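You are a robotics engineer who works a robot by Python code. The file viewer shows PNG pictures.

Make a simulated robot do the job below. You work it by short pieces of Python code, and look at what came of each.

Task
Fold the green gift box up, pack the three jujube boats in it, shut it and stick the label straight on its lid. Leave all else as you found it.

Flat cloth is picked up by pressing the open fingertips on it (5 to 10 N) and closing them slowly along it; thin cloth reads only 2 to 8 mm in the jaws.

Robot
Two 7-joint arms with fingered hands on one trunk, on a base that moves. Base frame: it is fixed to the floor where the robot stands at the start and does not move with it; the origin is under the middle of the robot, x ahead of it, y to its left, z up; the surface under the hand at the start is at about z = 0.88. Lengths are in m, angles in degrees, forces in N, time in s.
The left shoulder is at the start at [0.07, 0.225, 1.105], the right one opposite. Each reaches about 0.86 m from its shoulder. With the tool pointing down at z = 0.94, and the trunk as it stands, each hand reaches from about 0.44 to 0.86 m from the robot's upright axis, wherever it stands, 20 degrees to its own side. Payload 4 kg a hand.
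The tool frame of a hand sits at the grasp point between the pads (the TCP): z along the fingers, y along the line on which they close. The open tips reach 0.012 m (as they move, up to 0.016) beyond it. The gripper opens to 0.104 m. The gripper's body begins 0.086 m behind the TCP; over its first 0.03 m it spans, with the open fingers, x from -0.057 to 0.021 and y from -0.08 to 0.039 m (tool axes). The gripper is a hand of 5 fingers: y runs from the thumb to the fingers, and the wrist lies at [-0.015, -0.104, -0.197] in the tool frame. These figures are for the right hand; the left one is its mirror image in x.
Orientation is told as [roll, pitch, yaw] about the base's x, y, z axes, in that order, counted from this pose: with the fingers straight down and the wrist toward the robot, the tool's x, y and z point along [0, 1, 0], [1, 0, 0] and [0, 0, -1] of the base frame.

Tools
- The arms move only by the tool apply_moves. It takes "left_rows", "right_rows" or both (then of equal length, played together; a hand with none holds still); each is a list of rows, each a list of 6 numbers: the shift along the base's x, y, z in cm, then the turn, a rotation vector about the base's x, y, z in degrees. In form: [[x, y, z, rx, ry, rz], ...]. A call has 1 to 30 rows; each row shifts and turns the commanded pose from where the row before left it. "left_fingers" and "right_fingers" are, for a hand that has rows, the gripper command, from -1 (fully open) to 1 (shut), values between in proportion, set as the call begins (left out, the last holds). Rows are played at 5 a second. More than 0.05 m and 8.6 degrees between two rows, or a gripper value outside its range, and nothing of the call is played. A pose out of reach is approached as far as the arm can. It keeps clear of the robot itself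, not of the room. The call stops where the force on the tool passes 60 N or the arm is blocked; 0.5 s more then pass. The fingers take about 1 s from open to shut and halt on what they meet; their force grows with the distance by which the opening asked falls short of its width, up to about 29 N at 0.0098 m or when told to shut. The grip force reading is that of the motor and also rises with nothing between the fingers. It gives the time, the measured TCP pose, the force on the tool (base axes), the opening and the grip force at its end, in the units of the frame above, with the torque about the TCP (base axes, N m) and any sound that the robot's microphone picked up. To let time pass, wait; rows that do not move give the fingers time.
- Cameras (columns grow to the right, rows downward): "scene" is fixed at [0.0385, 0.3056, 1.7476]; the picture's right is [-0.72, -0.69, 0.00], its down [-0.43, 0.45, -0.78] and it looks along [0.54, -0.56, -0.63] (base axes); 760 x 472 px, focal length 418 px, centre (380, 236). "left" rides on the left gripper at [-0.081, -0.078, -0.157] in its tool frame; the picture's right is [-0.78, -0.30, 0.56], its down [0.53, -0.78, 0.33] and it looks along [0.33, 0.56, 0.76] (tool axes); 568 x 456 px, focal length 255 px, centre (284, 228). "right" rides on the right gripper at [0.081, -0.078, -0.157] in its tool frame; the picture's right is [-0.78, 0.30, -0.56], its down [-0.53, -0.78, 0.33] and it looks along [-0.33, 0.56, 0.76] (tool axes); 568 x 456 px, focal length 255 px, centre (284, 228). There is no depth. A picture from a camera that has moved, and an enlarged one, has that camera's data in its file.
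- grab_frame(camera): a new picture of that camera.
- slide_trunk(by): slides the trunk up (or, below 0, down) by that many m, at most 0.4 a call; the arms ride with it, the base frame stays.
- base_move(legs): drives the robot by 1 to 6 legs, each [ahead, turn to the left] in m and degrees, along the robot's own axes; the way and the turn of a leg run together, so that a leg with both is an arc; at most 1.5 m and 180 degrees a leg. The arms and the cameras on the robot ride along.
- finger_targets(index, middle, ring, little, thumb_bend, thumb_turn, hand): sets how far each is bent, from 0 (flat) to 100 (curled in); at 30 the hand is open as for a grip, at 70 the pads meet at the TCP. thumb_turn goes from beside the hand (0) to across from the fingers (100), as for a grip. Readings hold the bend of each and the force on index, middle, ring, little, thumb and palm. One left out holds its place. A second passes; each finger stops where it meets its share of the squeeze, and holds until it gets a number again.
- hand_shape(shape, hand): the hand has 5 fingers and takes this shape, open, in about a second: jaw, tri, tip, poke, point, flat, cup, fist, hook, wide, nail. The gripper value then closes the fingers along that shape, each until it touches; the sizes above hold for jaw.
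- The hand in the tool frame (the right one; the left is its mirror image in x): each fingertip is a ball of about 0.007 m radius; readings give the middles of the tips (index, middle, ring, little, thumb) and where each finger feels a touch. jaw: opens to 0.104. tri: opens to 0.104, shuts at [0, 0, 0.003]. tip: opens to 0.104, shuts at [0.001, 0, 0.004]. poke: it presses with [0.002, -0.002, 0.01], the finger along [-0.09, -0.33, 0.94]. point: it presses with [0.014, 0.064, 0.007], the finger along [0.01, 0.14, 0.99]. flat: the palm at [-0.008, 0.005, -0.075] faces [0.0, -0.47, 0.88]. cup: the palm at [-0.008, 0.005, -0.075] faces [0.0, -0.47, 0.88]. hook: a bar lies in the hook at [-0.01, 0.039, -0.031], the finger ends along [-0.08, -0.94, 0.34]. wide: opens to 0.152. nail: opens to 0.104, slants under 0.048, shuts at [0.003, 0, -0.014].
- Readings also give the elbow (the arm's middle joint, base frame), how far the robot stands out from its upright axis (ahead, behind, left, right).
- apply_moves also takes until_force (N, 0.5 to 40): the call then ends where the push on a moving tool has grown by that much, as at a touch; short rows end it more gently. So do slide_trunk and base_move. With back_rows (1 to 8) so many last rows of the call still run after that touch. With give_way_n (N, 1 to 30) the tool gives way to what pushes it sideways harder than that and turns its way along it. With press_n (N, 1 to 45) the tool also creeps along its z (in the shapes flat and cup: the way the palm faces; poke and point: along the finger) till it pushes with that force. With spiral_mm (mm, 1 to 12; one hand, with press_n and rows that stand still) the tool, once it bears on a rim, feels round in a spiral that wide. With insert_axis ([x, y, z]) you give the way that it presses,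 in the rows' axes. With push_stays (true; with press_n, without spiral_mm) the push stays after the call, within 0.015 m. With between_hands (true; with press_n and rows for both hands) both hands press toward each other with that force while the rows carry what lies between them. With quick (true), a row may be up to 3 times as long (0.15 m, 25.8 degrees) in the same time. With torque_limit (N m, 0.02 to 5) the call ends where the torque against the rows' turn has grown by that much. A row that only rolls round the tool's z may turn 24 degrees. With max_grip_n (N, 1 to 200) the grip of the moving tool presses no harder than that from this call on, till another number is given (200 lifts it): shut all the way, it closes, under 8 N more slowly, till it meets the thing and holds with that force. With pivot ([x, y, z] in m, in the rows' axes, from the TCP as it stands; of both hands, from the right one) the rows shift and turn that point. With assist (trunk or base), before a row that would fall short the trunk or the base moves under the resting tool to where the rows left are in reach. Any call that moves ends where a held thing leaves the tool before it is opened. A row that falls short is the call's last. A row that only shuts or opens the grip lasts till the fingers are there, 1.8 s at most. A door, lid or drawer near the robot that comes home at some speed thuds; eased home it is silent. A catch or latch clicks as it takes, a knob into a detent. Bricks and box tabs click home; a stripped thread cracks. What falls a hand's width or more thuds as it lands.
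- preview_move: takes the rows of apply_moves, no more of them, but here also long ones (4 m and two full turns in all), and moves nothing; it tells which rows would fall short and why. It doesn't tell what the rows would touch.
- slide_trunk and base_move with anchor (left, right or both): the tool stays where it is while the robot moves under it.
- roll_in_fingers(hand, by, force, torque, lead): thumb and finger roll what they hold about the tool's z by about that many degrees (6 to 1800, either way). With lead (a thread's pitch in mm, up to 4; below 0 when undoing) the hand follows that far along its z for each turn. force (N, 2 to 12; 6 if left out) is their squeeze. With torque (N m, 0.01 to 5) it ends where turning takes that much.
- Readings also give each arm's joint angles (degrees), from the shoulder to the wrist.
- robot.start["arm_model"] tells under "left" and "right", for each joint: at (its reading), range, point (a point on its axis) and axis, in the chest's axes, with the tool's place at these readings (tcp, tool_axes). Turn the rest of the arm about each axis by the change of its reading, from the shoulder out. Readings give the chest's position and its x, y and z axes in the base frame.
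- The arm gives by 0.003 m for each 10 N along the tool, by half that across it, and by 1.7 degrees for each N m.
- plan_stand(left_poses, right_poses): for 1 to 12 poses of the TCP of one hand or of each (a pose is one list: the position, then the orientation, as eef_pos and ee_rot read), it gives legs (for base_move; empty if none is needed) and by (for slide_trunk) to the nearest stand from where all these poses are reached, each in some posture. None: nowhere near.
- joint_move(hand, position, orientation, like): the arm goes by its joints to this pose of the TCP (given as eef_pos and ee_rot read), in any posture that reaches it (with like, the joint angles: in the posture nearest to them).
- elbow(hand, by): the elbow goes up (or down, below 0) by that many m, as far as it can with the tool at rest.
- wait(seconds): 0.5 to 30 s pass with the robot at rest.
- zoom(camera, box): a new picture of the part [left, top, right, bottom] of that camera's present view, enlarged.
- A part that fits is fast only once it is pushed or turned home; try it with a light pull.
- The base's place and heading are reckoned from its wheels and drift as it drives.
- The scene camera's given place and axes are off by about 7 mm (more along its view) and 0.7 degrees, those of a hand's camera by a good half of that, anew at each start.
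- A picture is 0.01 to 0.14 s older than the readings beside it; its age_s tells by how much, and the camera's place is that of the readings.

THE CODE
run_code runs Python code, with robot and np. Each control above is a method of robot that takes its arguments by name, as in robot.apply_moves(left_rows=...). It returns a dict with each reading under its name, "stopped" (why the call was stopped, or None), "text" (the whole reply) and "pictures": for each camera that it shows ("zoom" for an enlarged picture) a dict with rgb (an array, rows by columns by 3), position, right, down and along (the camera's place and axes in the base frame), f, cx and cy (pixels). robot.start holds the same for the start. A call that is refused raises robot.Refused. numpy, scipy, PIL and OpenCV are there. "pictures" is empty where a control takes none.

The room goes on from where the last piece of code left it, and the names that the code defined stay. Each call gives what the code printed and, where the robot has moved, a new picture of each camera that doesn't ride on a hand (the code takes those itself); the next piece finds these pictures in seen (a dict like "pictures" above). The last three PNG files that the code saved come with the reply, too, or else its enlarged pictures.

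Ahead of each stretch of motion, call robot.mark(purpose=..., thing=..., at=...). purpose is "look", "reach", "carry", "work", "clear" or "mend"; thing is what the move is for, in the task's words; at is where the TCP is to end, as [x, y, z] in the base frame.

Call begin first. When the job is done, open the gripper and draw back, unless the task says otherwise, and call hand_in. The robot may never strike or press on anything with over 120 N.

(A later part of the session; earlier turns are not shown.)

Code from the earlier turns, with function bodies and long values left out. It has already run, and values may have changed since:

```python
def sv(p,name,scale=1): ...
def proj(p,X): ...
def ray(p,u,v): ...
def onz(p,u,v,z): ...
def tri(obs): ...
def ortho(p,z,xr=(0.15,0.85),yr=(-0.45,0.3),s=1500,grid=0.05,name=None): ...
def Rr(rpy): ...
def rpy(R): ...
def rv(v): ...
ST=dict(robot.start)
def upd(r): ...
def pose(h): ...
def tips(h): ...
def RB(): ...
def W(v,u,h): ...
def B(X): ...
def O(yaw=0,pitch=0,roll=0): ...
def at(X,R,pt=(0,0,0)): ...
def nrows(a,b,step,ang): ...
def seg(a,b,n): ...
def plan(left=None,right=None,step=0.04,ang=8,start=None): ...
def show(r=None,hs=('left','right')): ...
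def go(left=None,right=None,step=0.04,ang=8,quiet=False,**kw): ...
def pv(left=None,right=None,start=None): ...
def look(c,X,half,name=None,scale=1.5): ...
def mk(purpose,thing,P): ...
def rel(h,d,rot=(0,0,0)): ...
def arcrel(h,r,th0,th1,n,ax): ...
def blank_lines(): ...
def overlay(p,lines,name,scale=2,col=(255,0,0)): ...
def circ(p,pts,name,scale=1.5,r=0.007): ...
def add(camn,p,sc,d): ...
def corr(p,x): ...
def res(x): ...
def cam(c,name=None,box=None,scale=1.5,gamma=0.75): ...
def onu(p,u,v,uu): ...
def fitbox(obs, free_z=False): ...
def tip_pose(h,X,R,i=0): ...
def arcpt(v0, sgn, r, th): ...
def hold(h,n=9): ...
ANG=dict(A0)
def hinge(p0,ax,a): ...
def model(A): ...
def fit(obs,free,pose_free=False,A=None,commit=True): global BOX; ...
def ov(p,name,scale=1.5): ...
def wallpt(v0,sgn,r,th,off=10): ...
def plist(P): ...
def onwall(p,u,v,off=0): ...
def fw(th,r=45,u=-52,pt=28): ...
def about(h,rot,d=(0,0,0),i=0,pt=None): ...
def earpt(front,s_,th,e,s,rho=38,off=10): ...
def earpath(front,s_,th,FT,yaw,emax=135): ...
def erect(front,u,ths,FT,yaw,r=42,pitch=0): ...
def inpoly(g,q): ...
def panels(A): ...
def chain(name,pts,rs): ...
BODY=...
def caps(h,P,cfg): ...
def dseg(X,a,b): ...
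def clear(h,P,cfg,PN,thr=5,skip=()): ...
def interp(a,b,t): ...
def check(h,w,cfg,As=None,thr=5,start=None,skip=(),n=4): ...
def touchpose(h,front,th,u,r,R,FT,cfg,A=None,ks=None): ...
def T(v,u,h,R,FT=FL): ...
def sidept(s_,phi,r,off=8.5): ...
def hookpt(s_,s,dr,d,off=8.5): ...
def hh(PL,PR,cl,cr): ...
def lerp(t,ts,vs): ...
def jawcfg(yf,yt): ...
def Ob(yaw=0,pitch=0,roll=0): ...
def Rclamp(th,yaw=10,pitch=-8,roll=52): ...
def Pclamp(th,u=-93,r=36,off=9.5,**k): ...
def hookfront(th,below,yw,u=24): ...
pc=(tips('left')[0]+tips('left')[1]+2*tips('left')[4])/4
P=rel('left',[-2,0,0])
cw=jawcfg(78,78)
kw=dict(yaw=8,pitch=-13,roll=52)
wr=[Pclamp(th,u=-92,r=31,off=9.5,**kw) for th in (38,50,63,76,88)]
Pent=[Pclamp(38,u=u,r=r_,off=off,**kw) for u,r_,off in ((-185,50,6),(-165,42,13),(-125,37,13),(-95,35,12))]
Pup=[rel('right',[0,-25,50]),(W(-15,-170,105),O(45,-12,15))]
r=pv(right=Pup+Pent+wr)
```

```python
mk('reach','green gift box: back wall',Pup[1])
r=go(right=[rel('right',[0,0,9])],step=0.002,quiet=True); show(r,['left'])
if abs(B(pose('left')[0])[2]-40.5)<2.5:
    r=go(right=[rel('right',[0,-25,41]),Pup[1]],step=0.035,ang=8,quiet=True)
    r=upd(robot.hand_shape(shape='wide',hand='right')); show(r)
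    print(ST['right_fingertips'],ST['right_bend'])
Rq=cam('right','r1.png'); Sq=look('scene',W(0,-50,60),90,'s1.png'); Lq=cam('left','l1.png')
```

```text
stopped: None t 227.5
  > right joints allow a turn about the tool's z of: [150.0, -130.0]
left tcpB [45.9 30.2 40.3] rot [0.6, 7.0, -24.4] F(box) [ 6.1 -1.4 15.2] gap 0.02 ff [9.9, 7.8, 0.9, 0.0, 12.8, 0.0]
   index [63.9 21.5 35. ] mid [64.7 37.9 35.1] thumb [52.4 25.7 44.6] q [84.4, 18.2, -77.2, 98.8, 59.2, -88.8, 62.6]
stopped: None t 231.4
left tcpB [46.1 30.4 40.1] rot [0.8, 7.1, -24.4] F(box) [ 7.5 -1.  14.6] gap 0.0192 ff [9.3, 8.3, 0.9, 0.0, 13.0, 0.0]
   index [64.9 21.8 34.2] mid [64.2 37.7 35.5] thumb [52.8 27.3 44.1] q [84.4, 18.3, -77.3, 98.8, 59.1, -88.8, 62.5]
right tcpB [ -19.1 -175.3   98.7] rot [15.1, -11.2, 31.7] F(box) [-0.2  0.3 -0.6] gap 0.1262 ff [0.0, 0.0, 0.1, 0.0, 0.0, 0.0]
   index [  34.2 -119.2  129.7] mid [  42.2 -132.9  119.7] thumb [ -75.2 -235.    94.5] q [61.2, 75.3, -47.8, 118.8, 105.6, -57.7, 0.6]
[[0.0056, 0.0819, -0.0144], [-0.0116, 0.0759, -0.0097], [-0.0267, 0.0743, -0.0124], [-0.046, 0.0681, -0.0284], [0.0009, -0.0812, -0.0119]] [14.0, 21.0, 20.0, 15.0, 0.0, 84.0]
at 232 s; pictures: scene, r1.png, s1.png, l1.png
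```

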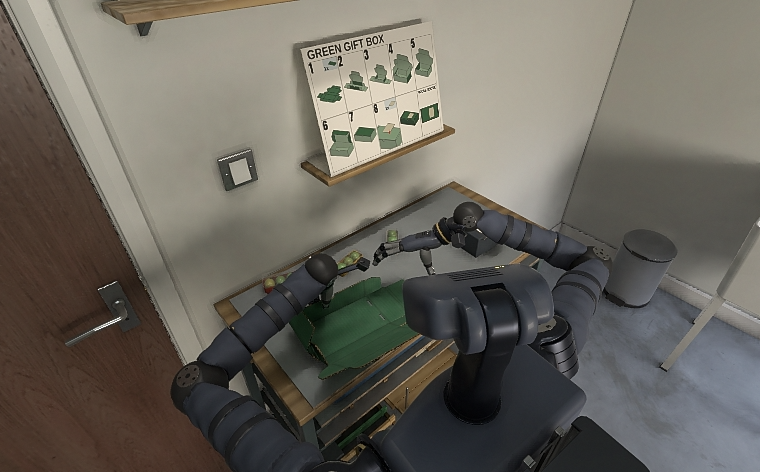

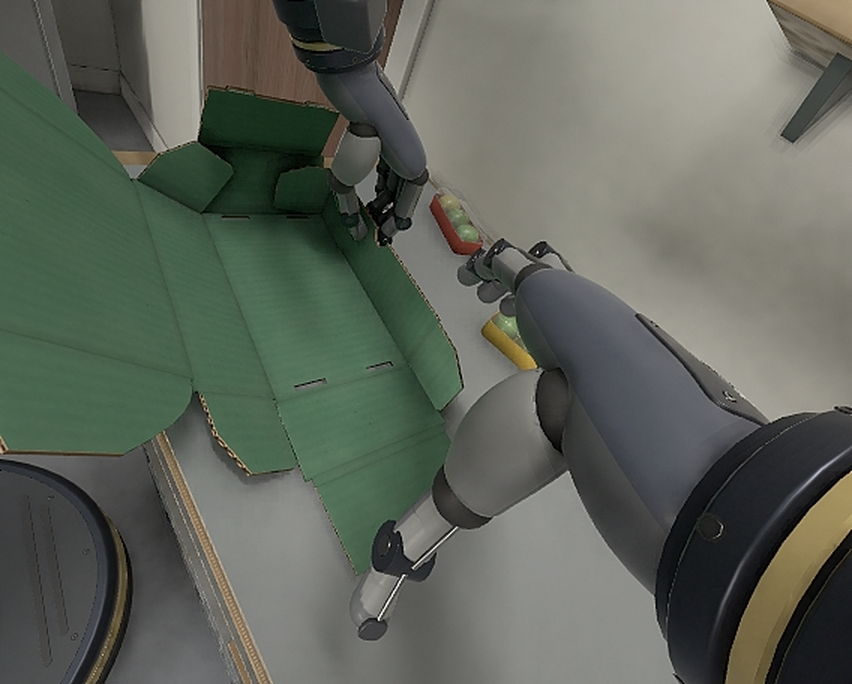

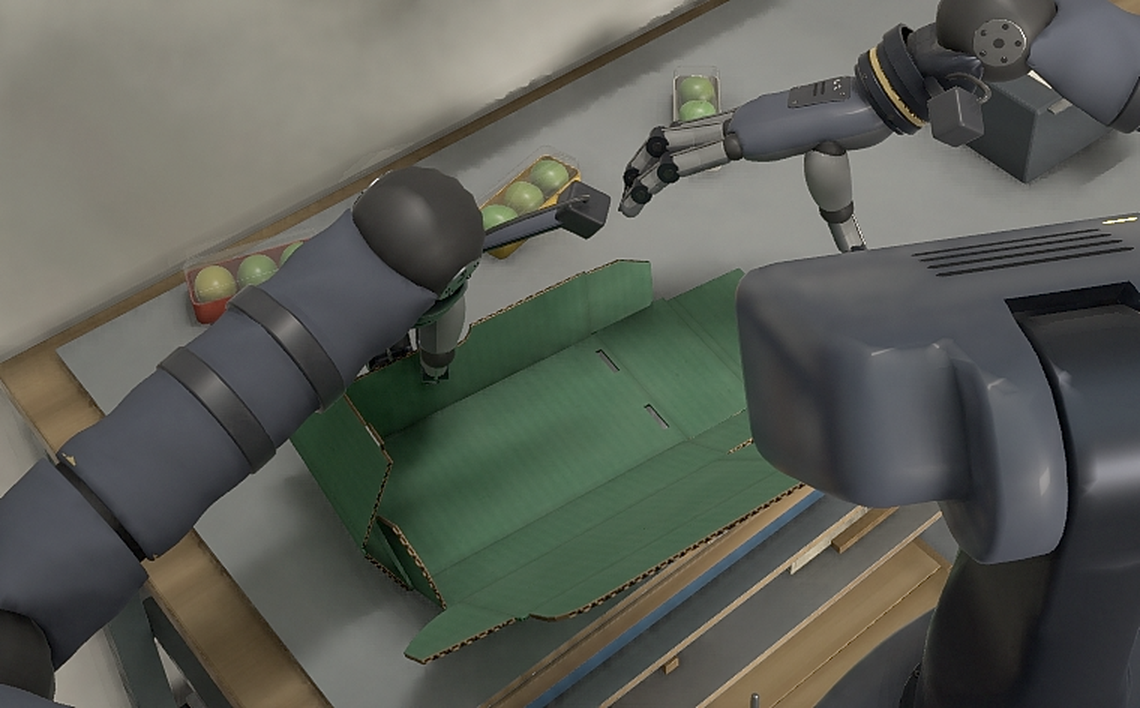

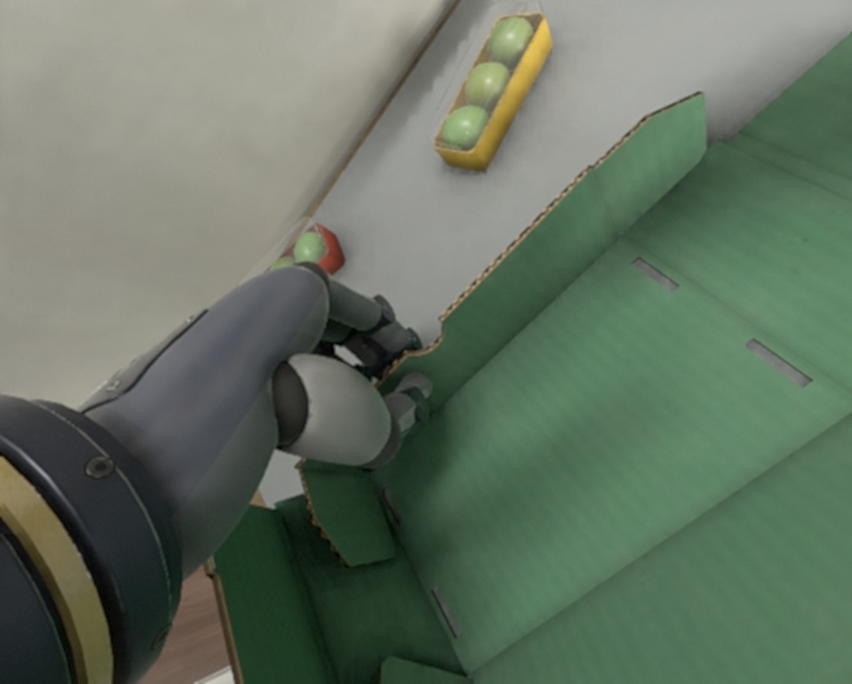

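```python
pR,RR=pose('right')
for n,a,b in (('base',(545,412),(828,150)),('mcp',(462,497),(838,212)),('ixmcp',(530,283),(733,147)),('ixpip',(497,255),(670,172))):
    X,e=tri([(Rq,a[0]/1.5,a[1]/1.5),(Sq,b[0]/1.5,b[1]/1.5)]); print(n,np.round((X-pR)@RR*1000),e)
for n,a in (('ip',(402,552)),('tip',(372,610))):
    d=ray(Rq,a[0]/1.5,a[1]/1.5)@RR; o=(Rq['position']-pR)@RR; t=(0.002-o[0])/d[0]; print(n,np.round((o+t*d)*1000))
obs=[(Sq,1.5,dict(inBL=(390,460),BtopL=(444,607),nR=(472,326),slotFR=(607,360),slotBR=(656,416),eFR2=(650,262),eFR3=(652,303))),
 (Rq,1.5,dict(inBL=(209,87),inFL=(339,112),BtopL=(138,180),eBL2=(233,168),slotBL=(235,217),slotFL=(298,216),slotBR=(311,383),slotFR=(379,366),BtopR=(197,394),eBR2=(250,473),eBR3=(293,468),eBR1=(214,436),eFR2=(462,387),eFR3=(440,410),inBR=(357,573),dR1=(122,455))),
 (Lq,1.5,dict(slotFR=(656,274),slotBR=(779,363),slotBL=(447,612),eFR2=(702,93),eFR3=(707,147),nR=(441,318)))]
a=fit(obs,['sL','sL2','eBL','b','f','l','eFR','eBR'],pose_free=True)
ov(Rq,'r1.png')
```

```text
base [ 13. -29. -96.] [array([ 1.2, -0.5]), array([0.2, 0.5])]
mcp [  1. -46. -52.] [array([-3. ,  2.7]), array([-1.2, -1.6])]
ixmcp [ 13.  29. -80.] [array([ 0.9, -0.4]), array([0.1, 0.5])]
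ixpip [ 14.  63. -52.] [array([-0.9,  0.4]), array([-0.1, -0.7])]
ip [  2. -64. -29.]
tip [  2. -82. -21.]
{'sL': 66.7, 'sL2': 21.9, 'eBL': 115.4, 'b': 38.3, 'f': 85.8, 'l': 33.0, 'eFR': 1.8, 'eBR': -0.3} c [ 0.5922 -0.1399  0.8905] yaw -12.5 res [  0.3   0.6   0.6  -0.6  -1.4  -0.5   0.1   0.5  -0.2  -0.3  -0.7   1.
  -0.7  -1.8  -0.7   0.2   0.9  -0.4  -4.1  -2.6 -22.8  -0.1   0.9   0.7
   0.    2.1  -0.4   2.6   0.3   1.9  -0.1  -0.7   0.3   1.6   0.6   1.7
   0.3  -1.1  -0.3   2.8  -0.    2.5  -0.8   3.4  -0.5 -20.5  -0.4  -0.2
  -0.9  -0.8  -1.5  -0.6   0.5   0.5  -2.    2.3  -0.4   0.3]
at 232 s; pictures: r1.png
```

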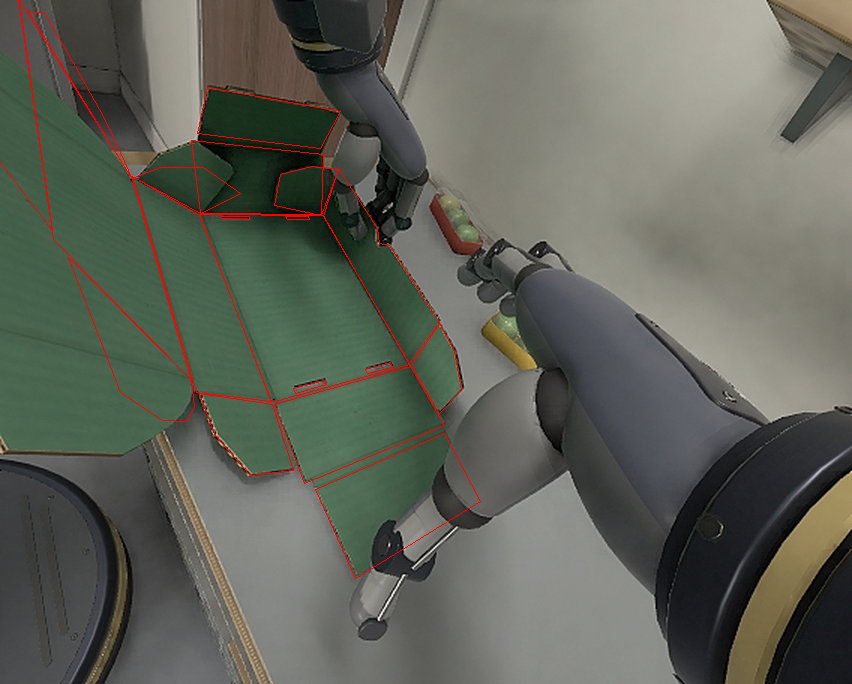

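```python
ANG.update(eBL=84,l=4,eFR=0,eBR=0,f=86)
def jawcfg(yf,yt):
    ys=[7,39,59,68,82,95]
    tip=lerp(yf,ys,[(0,7,4),(0,39,4),(0,59,3),(0,68,-3),(0,82,-14),(0,95,-23)]); dip=lerp(yf,ys,[(0,19,-8),(0,44,-11),(0,60,-13),(0,66,-19),(0,75,-30),(0,85,-33)]); pip=lerp(yf,ys,[(0,36,-36),(0,48,-38),(0,55,-41),(0,58,-45),(0,63,-52),(0,69,-53)])
    out=list(BODY); k=np.clip((yf-59)/23,0,1)
    for n,xt,xm,dz,dy in (('index',6,13,0,0),('mid',-11,-7,4*k,-6*k),('ring',-28,-25,-4+6*k,-7*k),('little',-44,-44,-20+6*k,-2-12*k)):
        f=lambda p,x:p+[x,dy,dz]
        out+=chain(n,[np.array([xm,36+dy/2,-81+dz/2]),f(pip,(xt+xm)/2),f(dip,xt),f(tip,xt)],[9.5,8.5,7])
    ts=[8,39,60,68,81]
    out+=chain('thumb',[(8,-29,-96),lerp(yt,ts,[(2,-30,-48),(1,-39,-49),(1,-44,-51),(1,-45,-51),(1,-46,-52)]),lerp(yt,ts,[(1,-20,-19),(1,-42,-20),(0,-55,-21),(0,-58,-24),(1,-64,-28)]),lerp(yt,ts,[(0,-8,3),(0,-39,3),(0,-60,2),(0,-68,-2),(1,-81,-12)])],[14,9.5,7.5])
    return out
def Rcl(th,yaw=14,roll=48,tx=8): return RB()@rv([0,-(88-th),0])@RB().T@O(yaw,0,roll)@rv([-tx,0,0])
def Pcl(th,u,r,off,TH=np.array([0.001,-0.081,-0.012]),**k):
    v,h=wallpt(-59.5,-1,r,th,off); return at(W(v,u,h-1.5),Rcl(th,**k),TH)
for tx in (8,-8):
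  Pf=Pcl(88,-97,32,10,TH=np.array([0,-0.068,-0.002]),tx=tx)
  print(tx,np.round(Pf[1][:,2]@RB(),2),B(Pf[0]),[(n,np.round(b)) for n,a,b,r_ in caps('right',Pf,jawcfg(68,68)) if r_ in(7,7.5) or n in('wrist','cam')],clear('right',Pf,jawcfg(68,68),panels(dict(ANG,f=88,b=88,eBR=35)),6))
```

```text
8 [-0.04  0.75 -0.66] [ -3.7 -86.   35.1] [('wrist', array([ -95., -258.,  145.])), ('cam', array([ -93., -167.,  200.])), ('index', array([ 63., -75.,  48.])), ('mid', array([ 63., -85.,  34.])), ('ring', array([ 65., -99.,  23.])), ('little', array([  65., -122.,   22.])), ('thumb', array([-71., -97.,  30.]))] {'index-front': -8.2, 'index-eFR': 2.0, 'mid-eFR': -9.0, 'mid-front': -9.2, 'ring-eFR': -8.9, 'ring-front': -3.6, 'little-eFR': -9.5, 'thumb-eBR': -6.3, 'thumb-dR': 4.3, 'thumb-back': -3.1}
-8 [-0.31  0.68 -0.66] [ -7.6 -72.5  22.5] [('wrist', array([ -41., -252.,  152.])), ('cam', array([ -48., -159.,  203.])), ('index', array([ 56., -48.,  23.])), ('mid', array([ 56., -58.,   9.])), ('ring', array([ 59., -72.,  -1.])), ('little', array([ 63., -94.,  -2.])), ('thumb', array([-71., -97.,  30.]))] {'palm-eFR': -5.2, 'index-front': -8.4, 'index-eFR': 5.4, 'mid-front': -9.7, 'mid-eFR': -6.2, 'mid-floor': 0.8, 'mid-table': 5.1, 'ring-front': -7.8, 'ring-eFR': -9.6, 'ring-floor': -7.6, 'ring-table': -5.3, 'little-eFR': -10.7, 'little-floor': -4.2, 'little-front': -4.1, 'little-outR': -0.8, 'little-table': -6.2, 'thumb-eBR': -9.8, 'thumb-back': -6.2}
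at 232 s; pictures: none, as the robot has not moved
```

```python
cw=jawcfg(82,81)
seq=[(42,-205,52,8,0),(38,-178,36,13,0),(38,-146,33,12,0),(48,-133,31,10,25),(60,-119,31,10,35),(70,-107,32,10,42),(79,-98,32,10,45)]
wr=[Pcl(th,u,r_,off) for th,u,r_,off,e in seq]
check('right',wr,cw,[{},{},{}]+[dict(b=s[0]+2,eBR=s[4]) for s in seq[3:]])
print([hh(pose('left'),P,jawcfg(15,8),cw) for P in wr])
for P in wr[-3:]: print([(n,np.round(b)) for n,a,b,r_ in caps('right',P,cw) if r_ in(7,7.5)])
r=pv(right=wr)
```

```text
0 {}
1 {}
2 {'thumb-eBR': -7.1, 'thumb-table': 4.9}
3 {'thumb-eBR': -7.2}
4 {'thumb-eBR': -2.4}
5 {'thumb-eBR': -6.7, 'little-eFR': 4.6, 'thumb-back': 2.3}
6 {'ring-front': 3.4, 'ring-eFR': -1.9, 'little-eFR': -2.5, 'thumb-eBR': -10.6, 'thumb-back': -5.7, 'mid-front': 1.8, 'mid-eFR': 3.7}
[(99,), (99,), (np.float64(74.4), 'cam', 'index'), (np.float64(82.0), 'cam', 'index'), (np.float64(89.0), 'palm', 'index'), (np.float64(75.7), 'palm', 'index'), (np.float64(67.3), 'index', 'index')]
[('index', array([ 48., -95., 113.])), ('mid', array([  53., -103.,   98.])), ('ring', array([  60., -116.,   89.])), ('little', array([  57., -139.,   85.])), ('thumb', array([ -84., -119.,   20.]))]
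[('index', array([ 66., -83.,  94.])), ('mid', array([ 68., -91.,  78.])), ('ring', array([  73., -104.,   67.])), ('little', array([  70., -127.,   64.])), ('thumb', array([ -80., -107.,   25.]))]
[('index', array([ 79., -74.,  73.])), ('mid', array([ 79., -82.,  57.])), ('ring', array([ 82., -95.,  46.])), ('little', array([  79., -118.,   43.])), ('thumb', array([-75., -98.,  28.]))]
every row is in reach
right fingertips at the last pose, as now bent (base frame): [[0.657, -0.228, 0.965], [0.659, -0.239, 0.953], [0.66, -0.252, 0.943], [0.652, -0.279, 0.941], [0.496, -0.221, 0.92]]
at 232 s; pictures: scene
```

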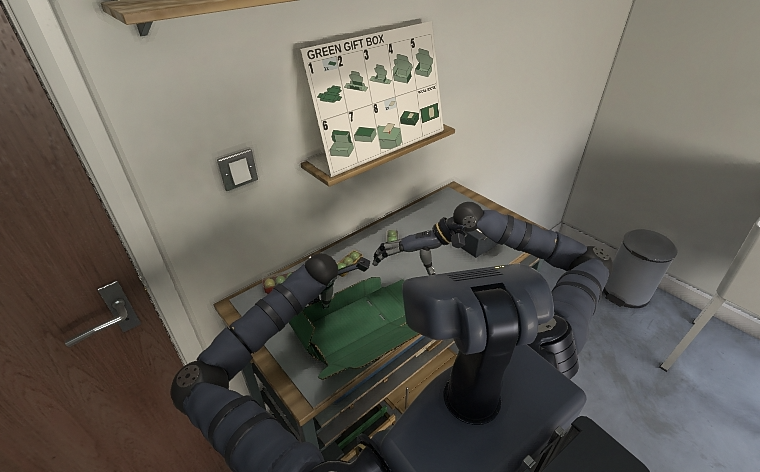

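```python
seq=[(42,-205,52,8,0),(38,-178,37,14,0),(38,-148,34,14,0),(48,-134,32,13,25),(60,-120,32,13,35),(70,-107,32,14,42),(80,-98,32,14,45)]
wr=[Pcl(th,u,r_,off) for th,u,r_,off,e in seq]
mk('work','green gift box: back wall',wr[-1])
r=go(right=wr[:2],step=0.03,ang=8,quiet=True)
r=go(right=wr[2:5],step=0.01,ang=4); show(hs=['left'])
Rq=cam('right','r1.png'); Sq=look('scene',W(0,-50,60),90,'s1.png'); Lq=cam('left','l1.png')
```

```text
stopped: None t 237.0
  > right joints allow a turn about the tool's z of: [130.0, -200.0]
right tcpB [-17.2 -99.   56.4] rot [44.1, -33.1, -2.5] F(box) [ 0.4 -0.9 -0.2] gap 0.1515 ff [0.1, 0.0, 0.0, 0.1, 0.6, 0.0]
   index [ 45.2 -93.4 113.1] mid [  53.2 -103.6  103.2] thumb [ -91.2 -119.7   21.3] q [-0.4, 35.8, 1.9, 133.0, 65.3, -45.1, 19.3]
left tcpB [44.2 28.5 25.6] rot [0.7, 7.9, -24.3] F(box) [ 2.4 -0.2 14.8] gap 0.0186 ff [8.8, 4.6, 2.5, 0.1, 22.3, 0.1]
   index [61.3 18.9 20.2] mid [60.7 35.5 20.3] thumb [50.7 25.2 30.5] q [83.0, 18.3, -78.1, 98.8, 58.5, -88.2, 62.8]
at 237 s; pictures: scene, r1.png, s1.png, l1.png
```

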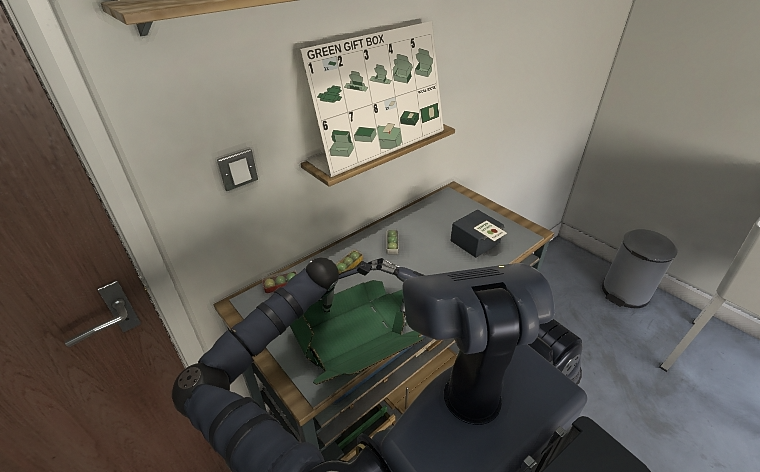

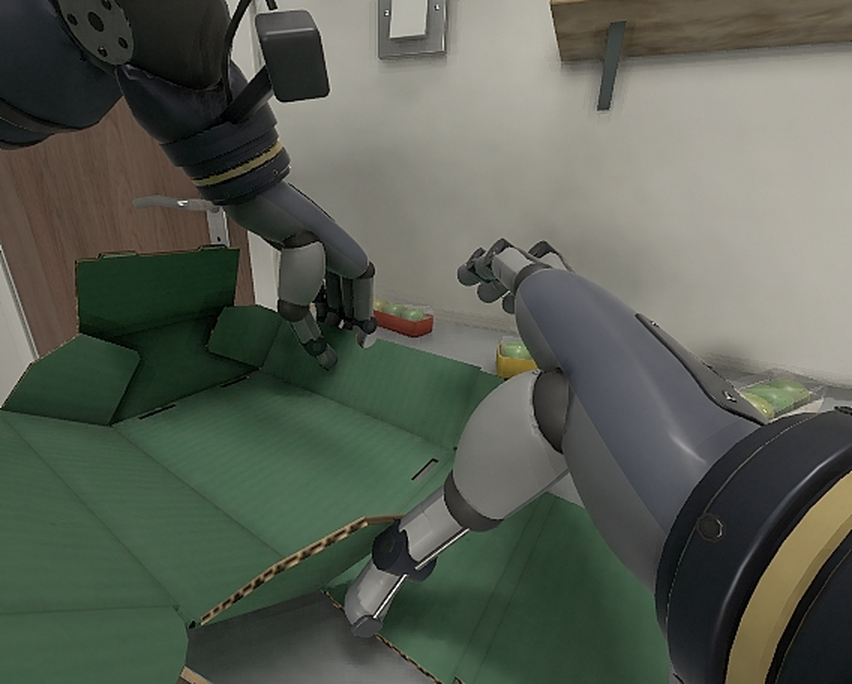

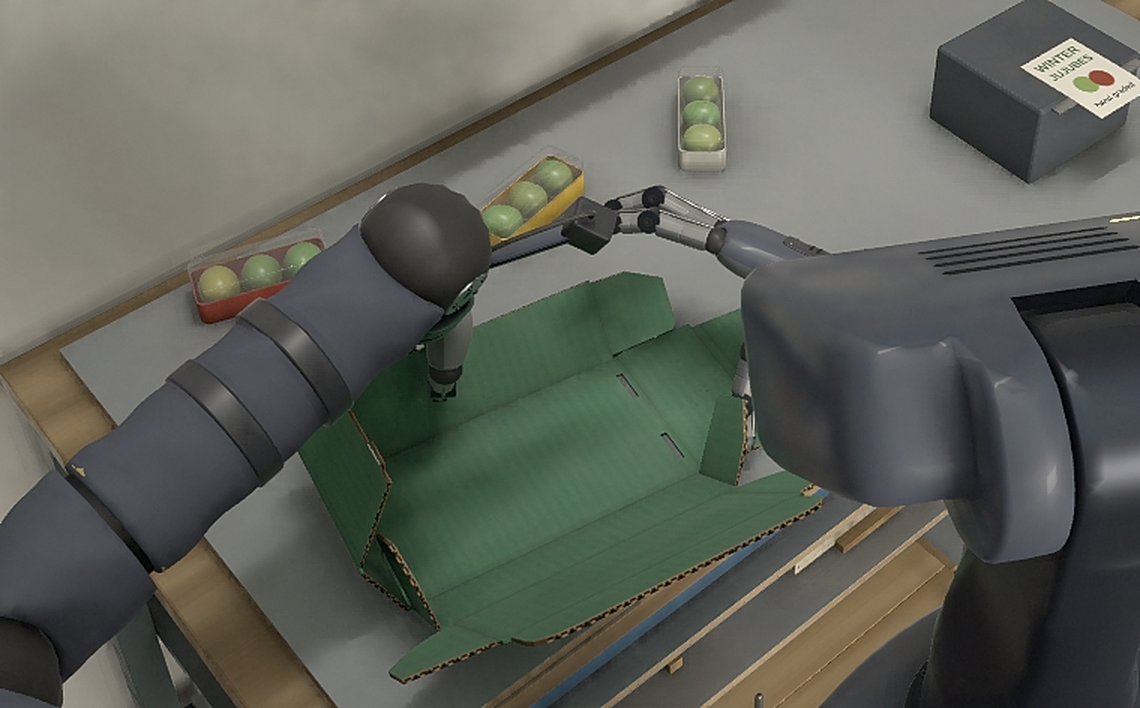

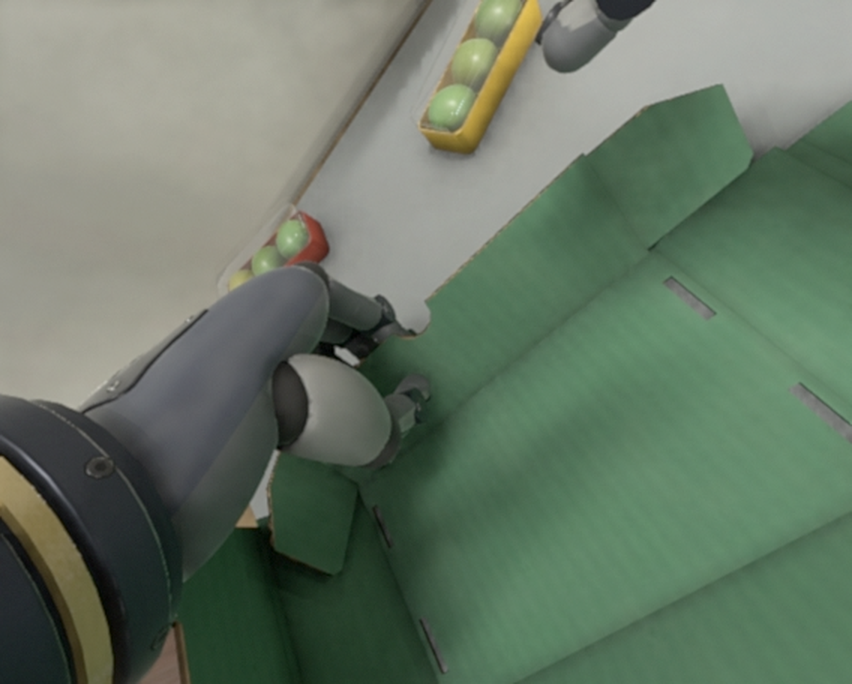

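```python
ANG.update(f=58,b=40,eBR=60)
obs=[(Sq,1.5,dict(inBL=(390,482),BtopL=(438,628),slotFR=(627,386),slotBR=(672,445),eFR2=(663,279),eFR3=(675,327),FtopR=(589,281),BtopR=(738,485),eBR3=(717,396),dL1=(404,682),dL2=(390,672))),
 (Rq,1.5,dict(inBL=(77,260),inFL=(240,249),BtopL=(4,408),eBL3=(140,352),eBL2=(80,334),slotBL=(157,412),slotFL=(234,380),slotFR=(425,469),BtopR=(200,624),eFL3=(208,347),eFL2=(224,306))),
 (Lq,1.5,dict(slotFR=(690,297),slotBL=(434,645),slotFL=(384,526),eFR2=(721,85),eFR3=(752,158),FtopR=(583,154),nR=(427,300)))]
a=fit(obs,['sL','sL2','eBL','eFL','b','f','l','eFR','eBR'],pose_free=True)
ov(Rq,'r1.png'); ov(Sq,'s1.png'); show()
```

```text
{'sL': 66.5, 'sL2': 21.7, 'eBL': 77.5, 'eFL': 75.2, 'b': 40.3, 'f': 56.0, 'l': 5.8, 'eFR': 1.2, 'eBR': 57.5} c [ 0.5745 -0.1305  0.8905] yaw -16.5 res [-0.3  0.2  0.3  0.1  0.5  0.3  0.2  0.6 -1.  -0.4  0.2 -1.6 -0.9 -0.1
 -0.2 -0.1  0.2 -1.1 -0.3 -0.6  1.5  0.7  0.5  0.6  0.4 -1.3 -4.3 -0.7
 -1.4  1.5  1.6 -0.3  1.3 -0.3  1.6  1.9  1.1  2.  -1.9 -0.1 -0.9  0.
  0.4  1.8  0.2  0.7 -0.8 -0.3 -0.6  0.3  0.2  0.3  0.3  0.  -0.3  0.1
 -0.5  0.4]
left tcpB [61.7 27.6 25.6] rot [0.7, 7.9, -24.3] F(box) [ 2.4 -0.  14.8] gap 0.0186 ff [8.8, 4.6, 2.5, 0.1, 22.3, 0.1]
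   index [79.5 19.3 20.2] mid [77.7 35.8 20.3] thumb [68.4 24.7 30.5] q [83.0, 18.3, -78.1, 98.8, 58.5, -88.2, 62.8]
right tcpB [   9.5 -103.9   56.4] rot [44.1, -33.1, -2.5] F(box) [ 0.5 -0.9 -0.2] gap 0.1515 ff [0.1, 0.0, 0.0, 0.1, 0.6, 0.0]
   index [ 71.4 -93.9 113.1] mid [  80.1 -103.5  103.2] thumb [ -62.8 -129.7   21.3] q [-0.4, 35.8, 1.9, 133.0, 65.3, -45.1, 19.3]
at 237 s; pictures: r1.png, s1.png
```

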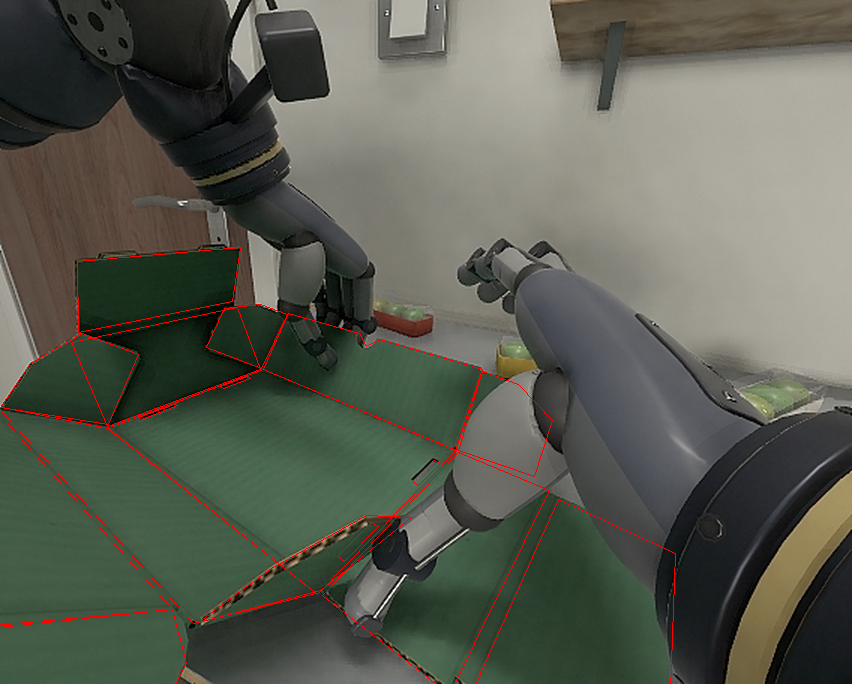

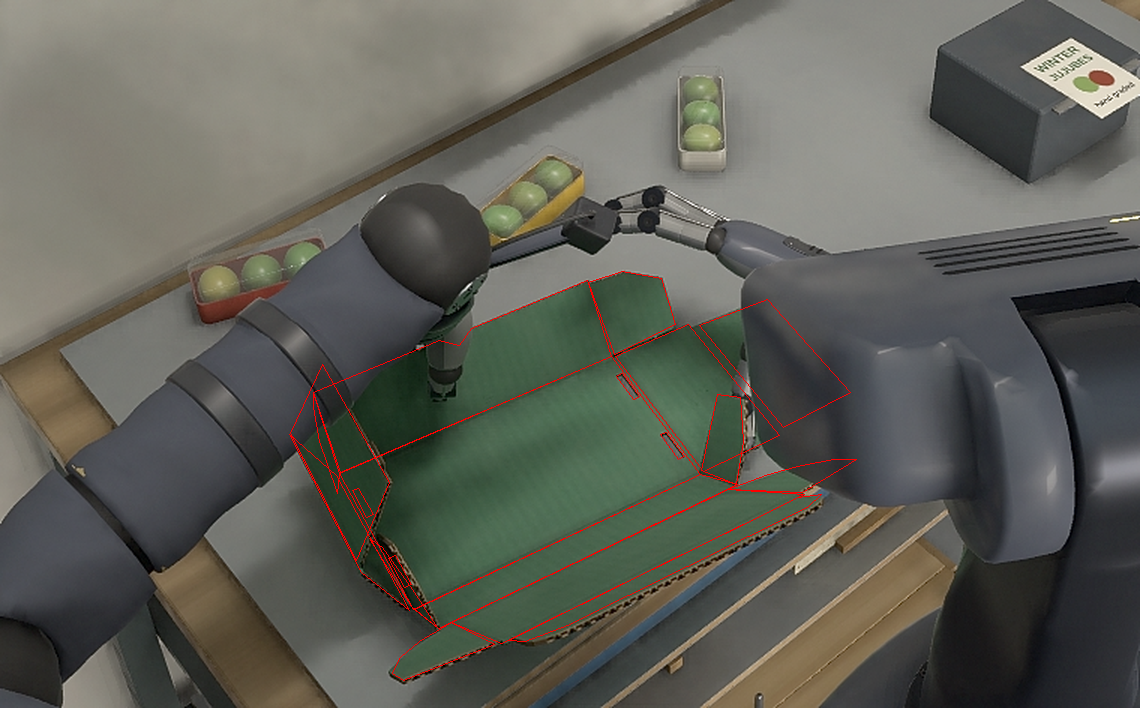

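```python
seq=[(52,-133,26,8,45),(42,-124,33,13,35),(40,-108,34,14,42),(42,-98,33,14,48),(56,-97,32,13,50)]
wr=[Pcl(th,u,r_,off) for th,u,r_,off,e in seq]
for P in wr: print([(n,np.round(b)) for n,a,b,r_ in caps('right',P,cw) if r_==7.5])
check('right',wr,cw,[dict(b=max(40,s[0]),eBR=s[4]) for s in seq[:1]*0]+[dict(b=40,eBR=57),dict(b=40,eBR=45),dict(b=42,eBR=50),dict(b=46,eBR=55),dict(b=60,eBR=55)])
r=pv(right=wr)
```

```text
[('thumb', array([ -82., -133.,   14.]))]
[('thumb', array([ -93., -124.,   11.]))]
[('thumb', array([ -95., -108.,   10.]))]
[('thumb', array([-93., -98.,  10.]))]
[('thumb', array([-88., -97.,  18.]))]
0 {'thumb-eBR': 4.4}
1 {}
2 {'thumb-eBR': 1.1}
3 {'thumb-eBR': -5.0, 'thumb-back': -3.8, 'thumb-dR': 4.2}
4 {'thumb-eBR': -6.6, 'thumb-dR': 4.2, 'thumb-back': -4.8}
every row is in reach
right fingertips at the last pose, as now bent (base frame): [[0.591, -0.212, 1.01], [0.597, -0.224, 1.0], [0.601, -0.239, 0.995], [0.591, -0.266, 0.992], [0.46, -0.198, 0.909]]
at 237 s; pictures: scene
```

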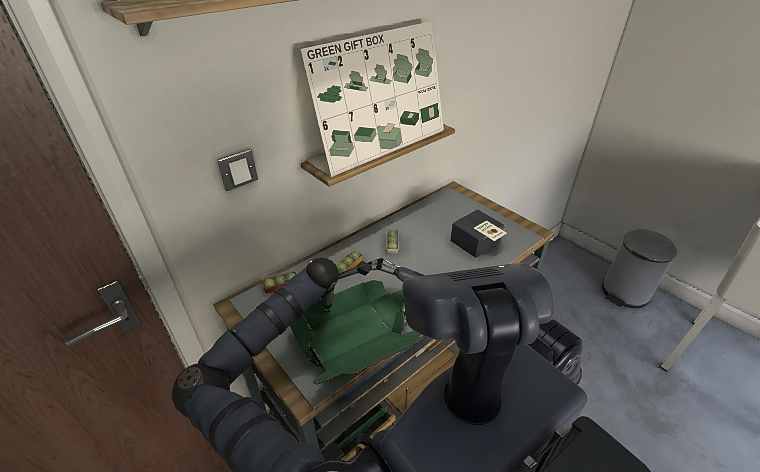

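```python
mk('mend','green gift box: back wall',wr[-1])
r=go(right=wr,step=0.01,ang=4); show(hs=['left'])
Rq=cam('right','r1.png'); Sq=look('scene',W(0,-50,60),90,'s1.png'); Lq=cam('left','l1.png')
```

```text
stopped: None t 241.2
  > right joints allow a turn about the tool's z of: [0.0, -230.0]
right tcpB [-20.8 -77.1  59.7] rot [43.1, -36.8, -6.5] F(box) [-1.  -1.  -0.6] gap 0.1515 ff [0.0, 0.0, 0.0, 0.1, 1.8, 0.0]
   index [ 37.8 -71.9 120.4] mid [ 46.4 -82.2 111.1] thumb [-92.5 -99.9  17.6] q [-6.1, 22.7, 1.5, 141.9, 49.6, -49.3, 19.5]
left tcpB [61.8 27.9 25.7] rot [0.7, 7.9, -24.3] F(box) [ 0.3  2.3 15.2] gap 0.0177 ff [7.4, 5.0, 3.6, 0.0, 22.8, 0.0]
   index [79.5 19.5 20.3] mid [78.6 35.9 19.6] thumb [68.5 24.9 30.6] q [83.0, 18.3, -78.1, 98.8, 58.4, -88.1, 62.8]
at 241 s; pictures: scene, r1.png, s1.png, l1.png
```

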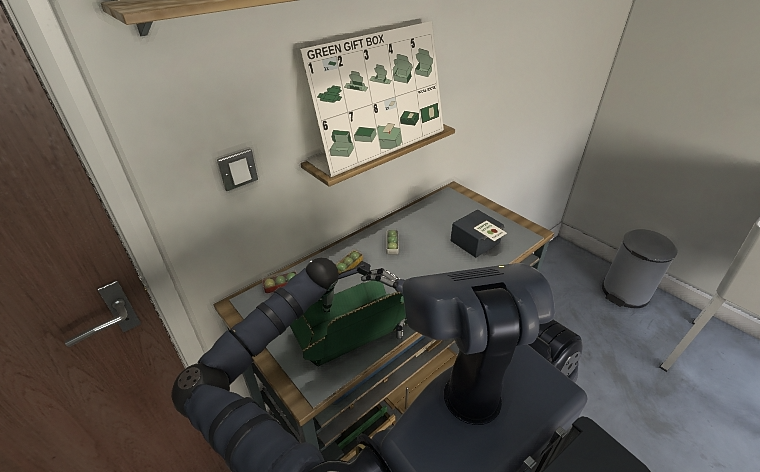

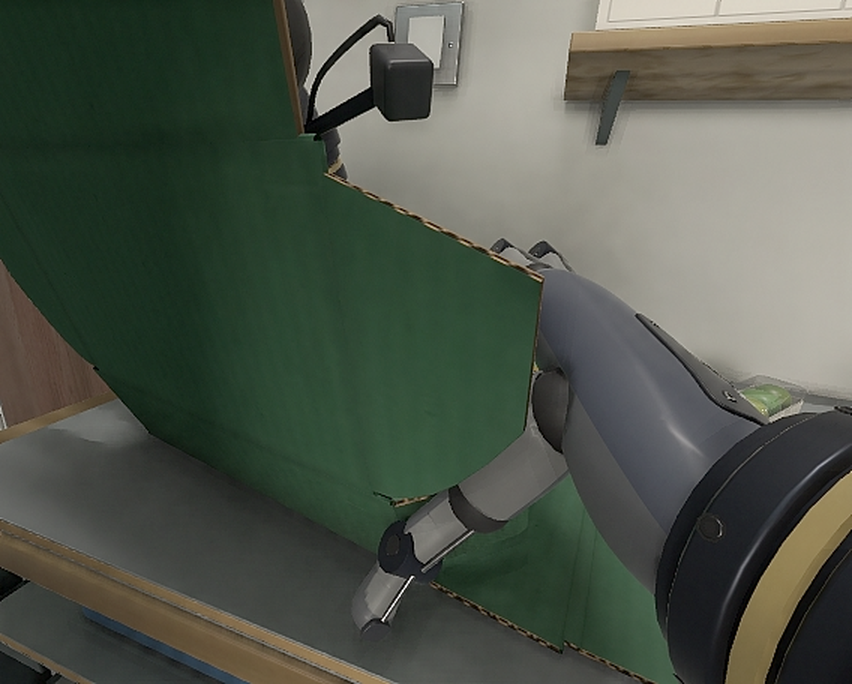

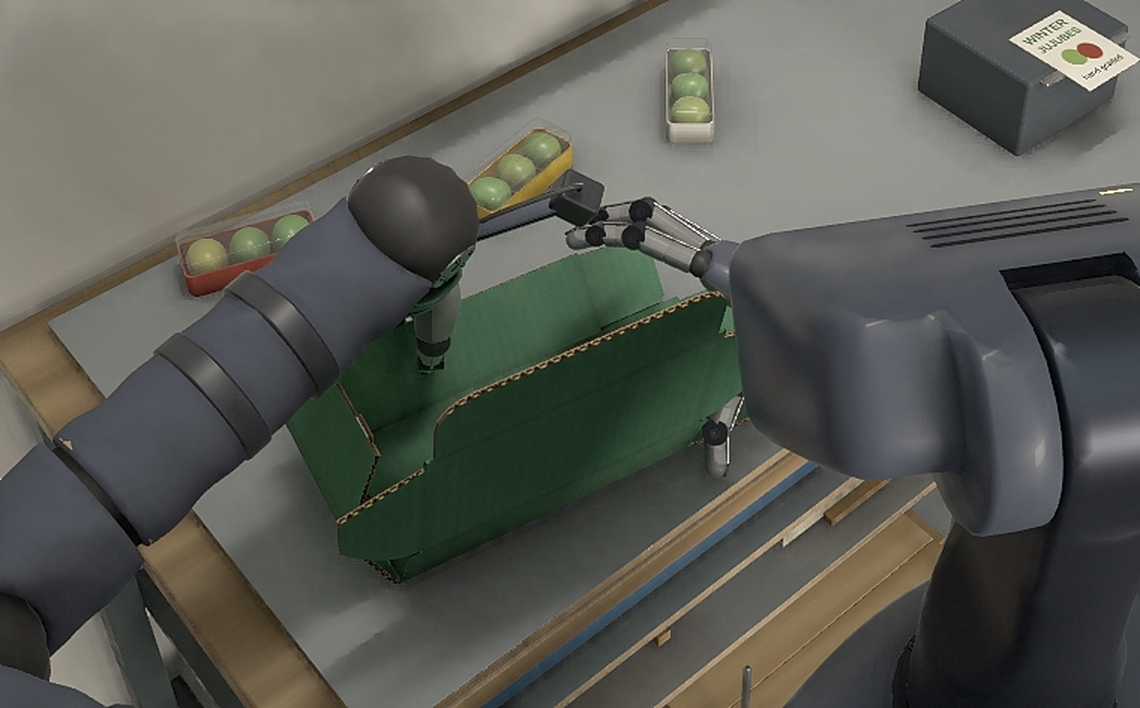

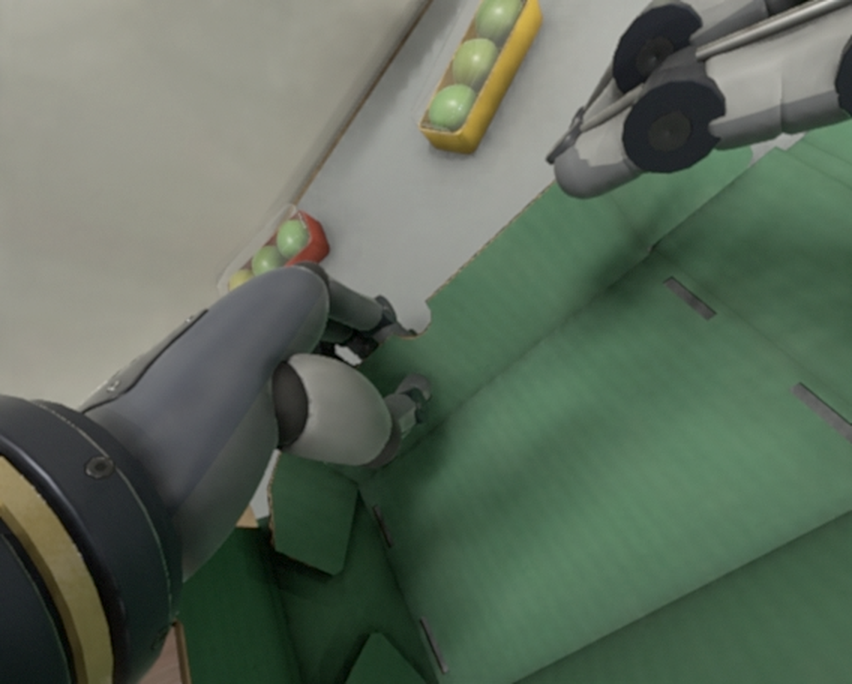

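```python
obs=[(Sq,1.5,dict(dL1=(338,523),dL2=(341,555),inBL=(378,456))),(Rq,1.5,dict(BtopL=(97,368),dR1=(542,280),dR2=(525,430),BtopR=(392,502),cBL=(150,433))),(Lq,1.5,dict(eBL3=(377,633)))]
ANG.update(b=70); a=fit(obs,['b','l','eBL','dR','dL'])
P=rel('left',[-13,0,9.5])
mk('mend','green gift box: front wall',P)
r=go(left=[rel('left',[-1,0,4.5]),P],step=0.003,max_grip_n=10,quiet=True); show(r)
Rq=cam('right','r1.png'); Sq=look('scene',W(0,-50,60),90,'s1.png'); Lq=cam('left','l1.png')
```

```text
{'b': 68.5, 'l': 9.8, 'eBL': 82.8, 'dR': -6.9, 'dL': -6.9} c [ 0.5745 -0.1305  0.8905] yaw -16.5 res [ 0.8  0.2  0.8 -4.  -0.1 -0.7 -0.4 -0.3 -0.3  1.2 -0.6 -3.7  0.9  1.3
 -1.   0.3 -0.5 -0.6]
stopped: None t 243.1
  > left joints allow a turn about the tool's z of: [140.0, -120.0]
left tcpB [49.6 31.4 27.3] rot [0.7, 8.2, -24.2] F(box) [3.3 2.7 1.3] gap 0.0163 ff [0.9, 3.1, 1.0, 0.0, 2.1, 0.0]
   index [68.4 24.  20.5] mid [67.2 39.3 22.1] thumb [55.3 28.6 30. ] q [82.9, 19.1, -77.8, 101.7, 58.7, -89.7, 64.4]
right tcpB [-19.5 -78.6  58.1] rot [42.8, -36.6, -6.5] F(box) [-2.2 -2.5  0.3] gap 0.151 ff [0.1, 0.0, 0.1, 0.0, 4.2, 0.0]
   index [ 39.3 -73.2 118.6] mid [ 47.8 -83.6 109.3] thumb [ -91.4 -101.3   16.3] q [-6.0, 22.9, 1.6, 141.9, 49.8, -49.6, 19.6]
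at 243 s; pictures: scene, r1.png, s1.png, l1.png
```

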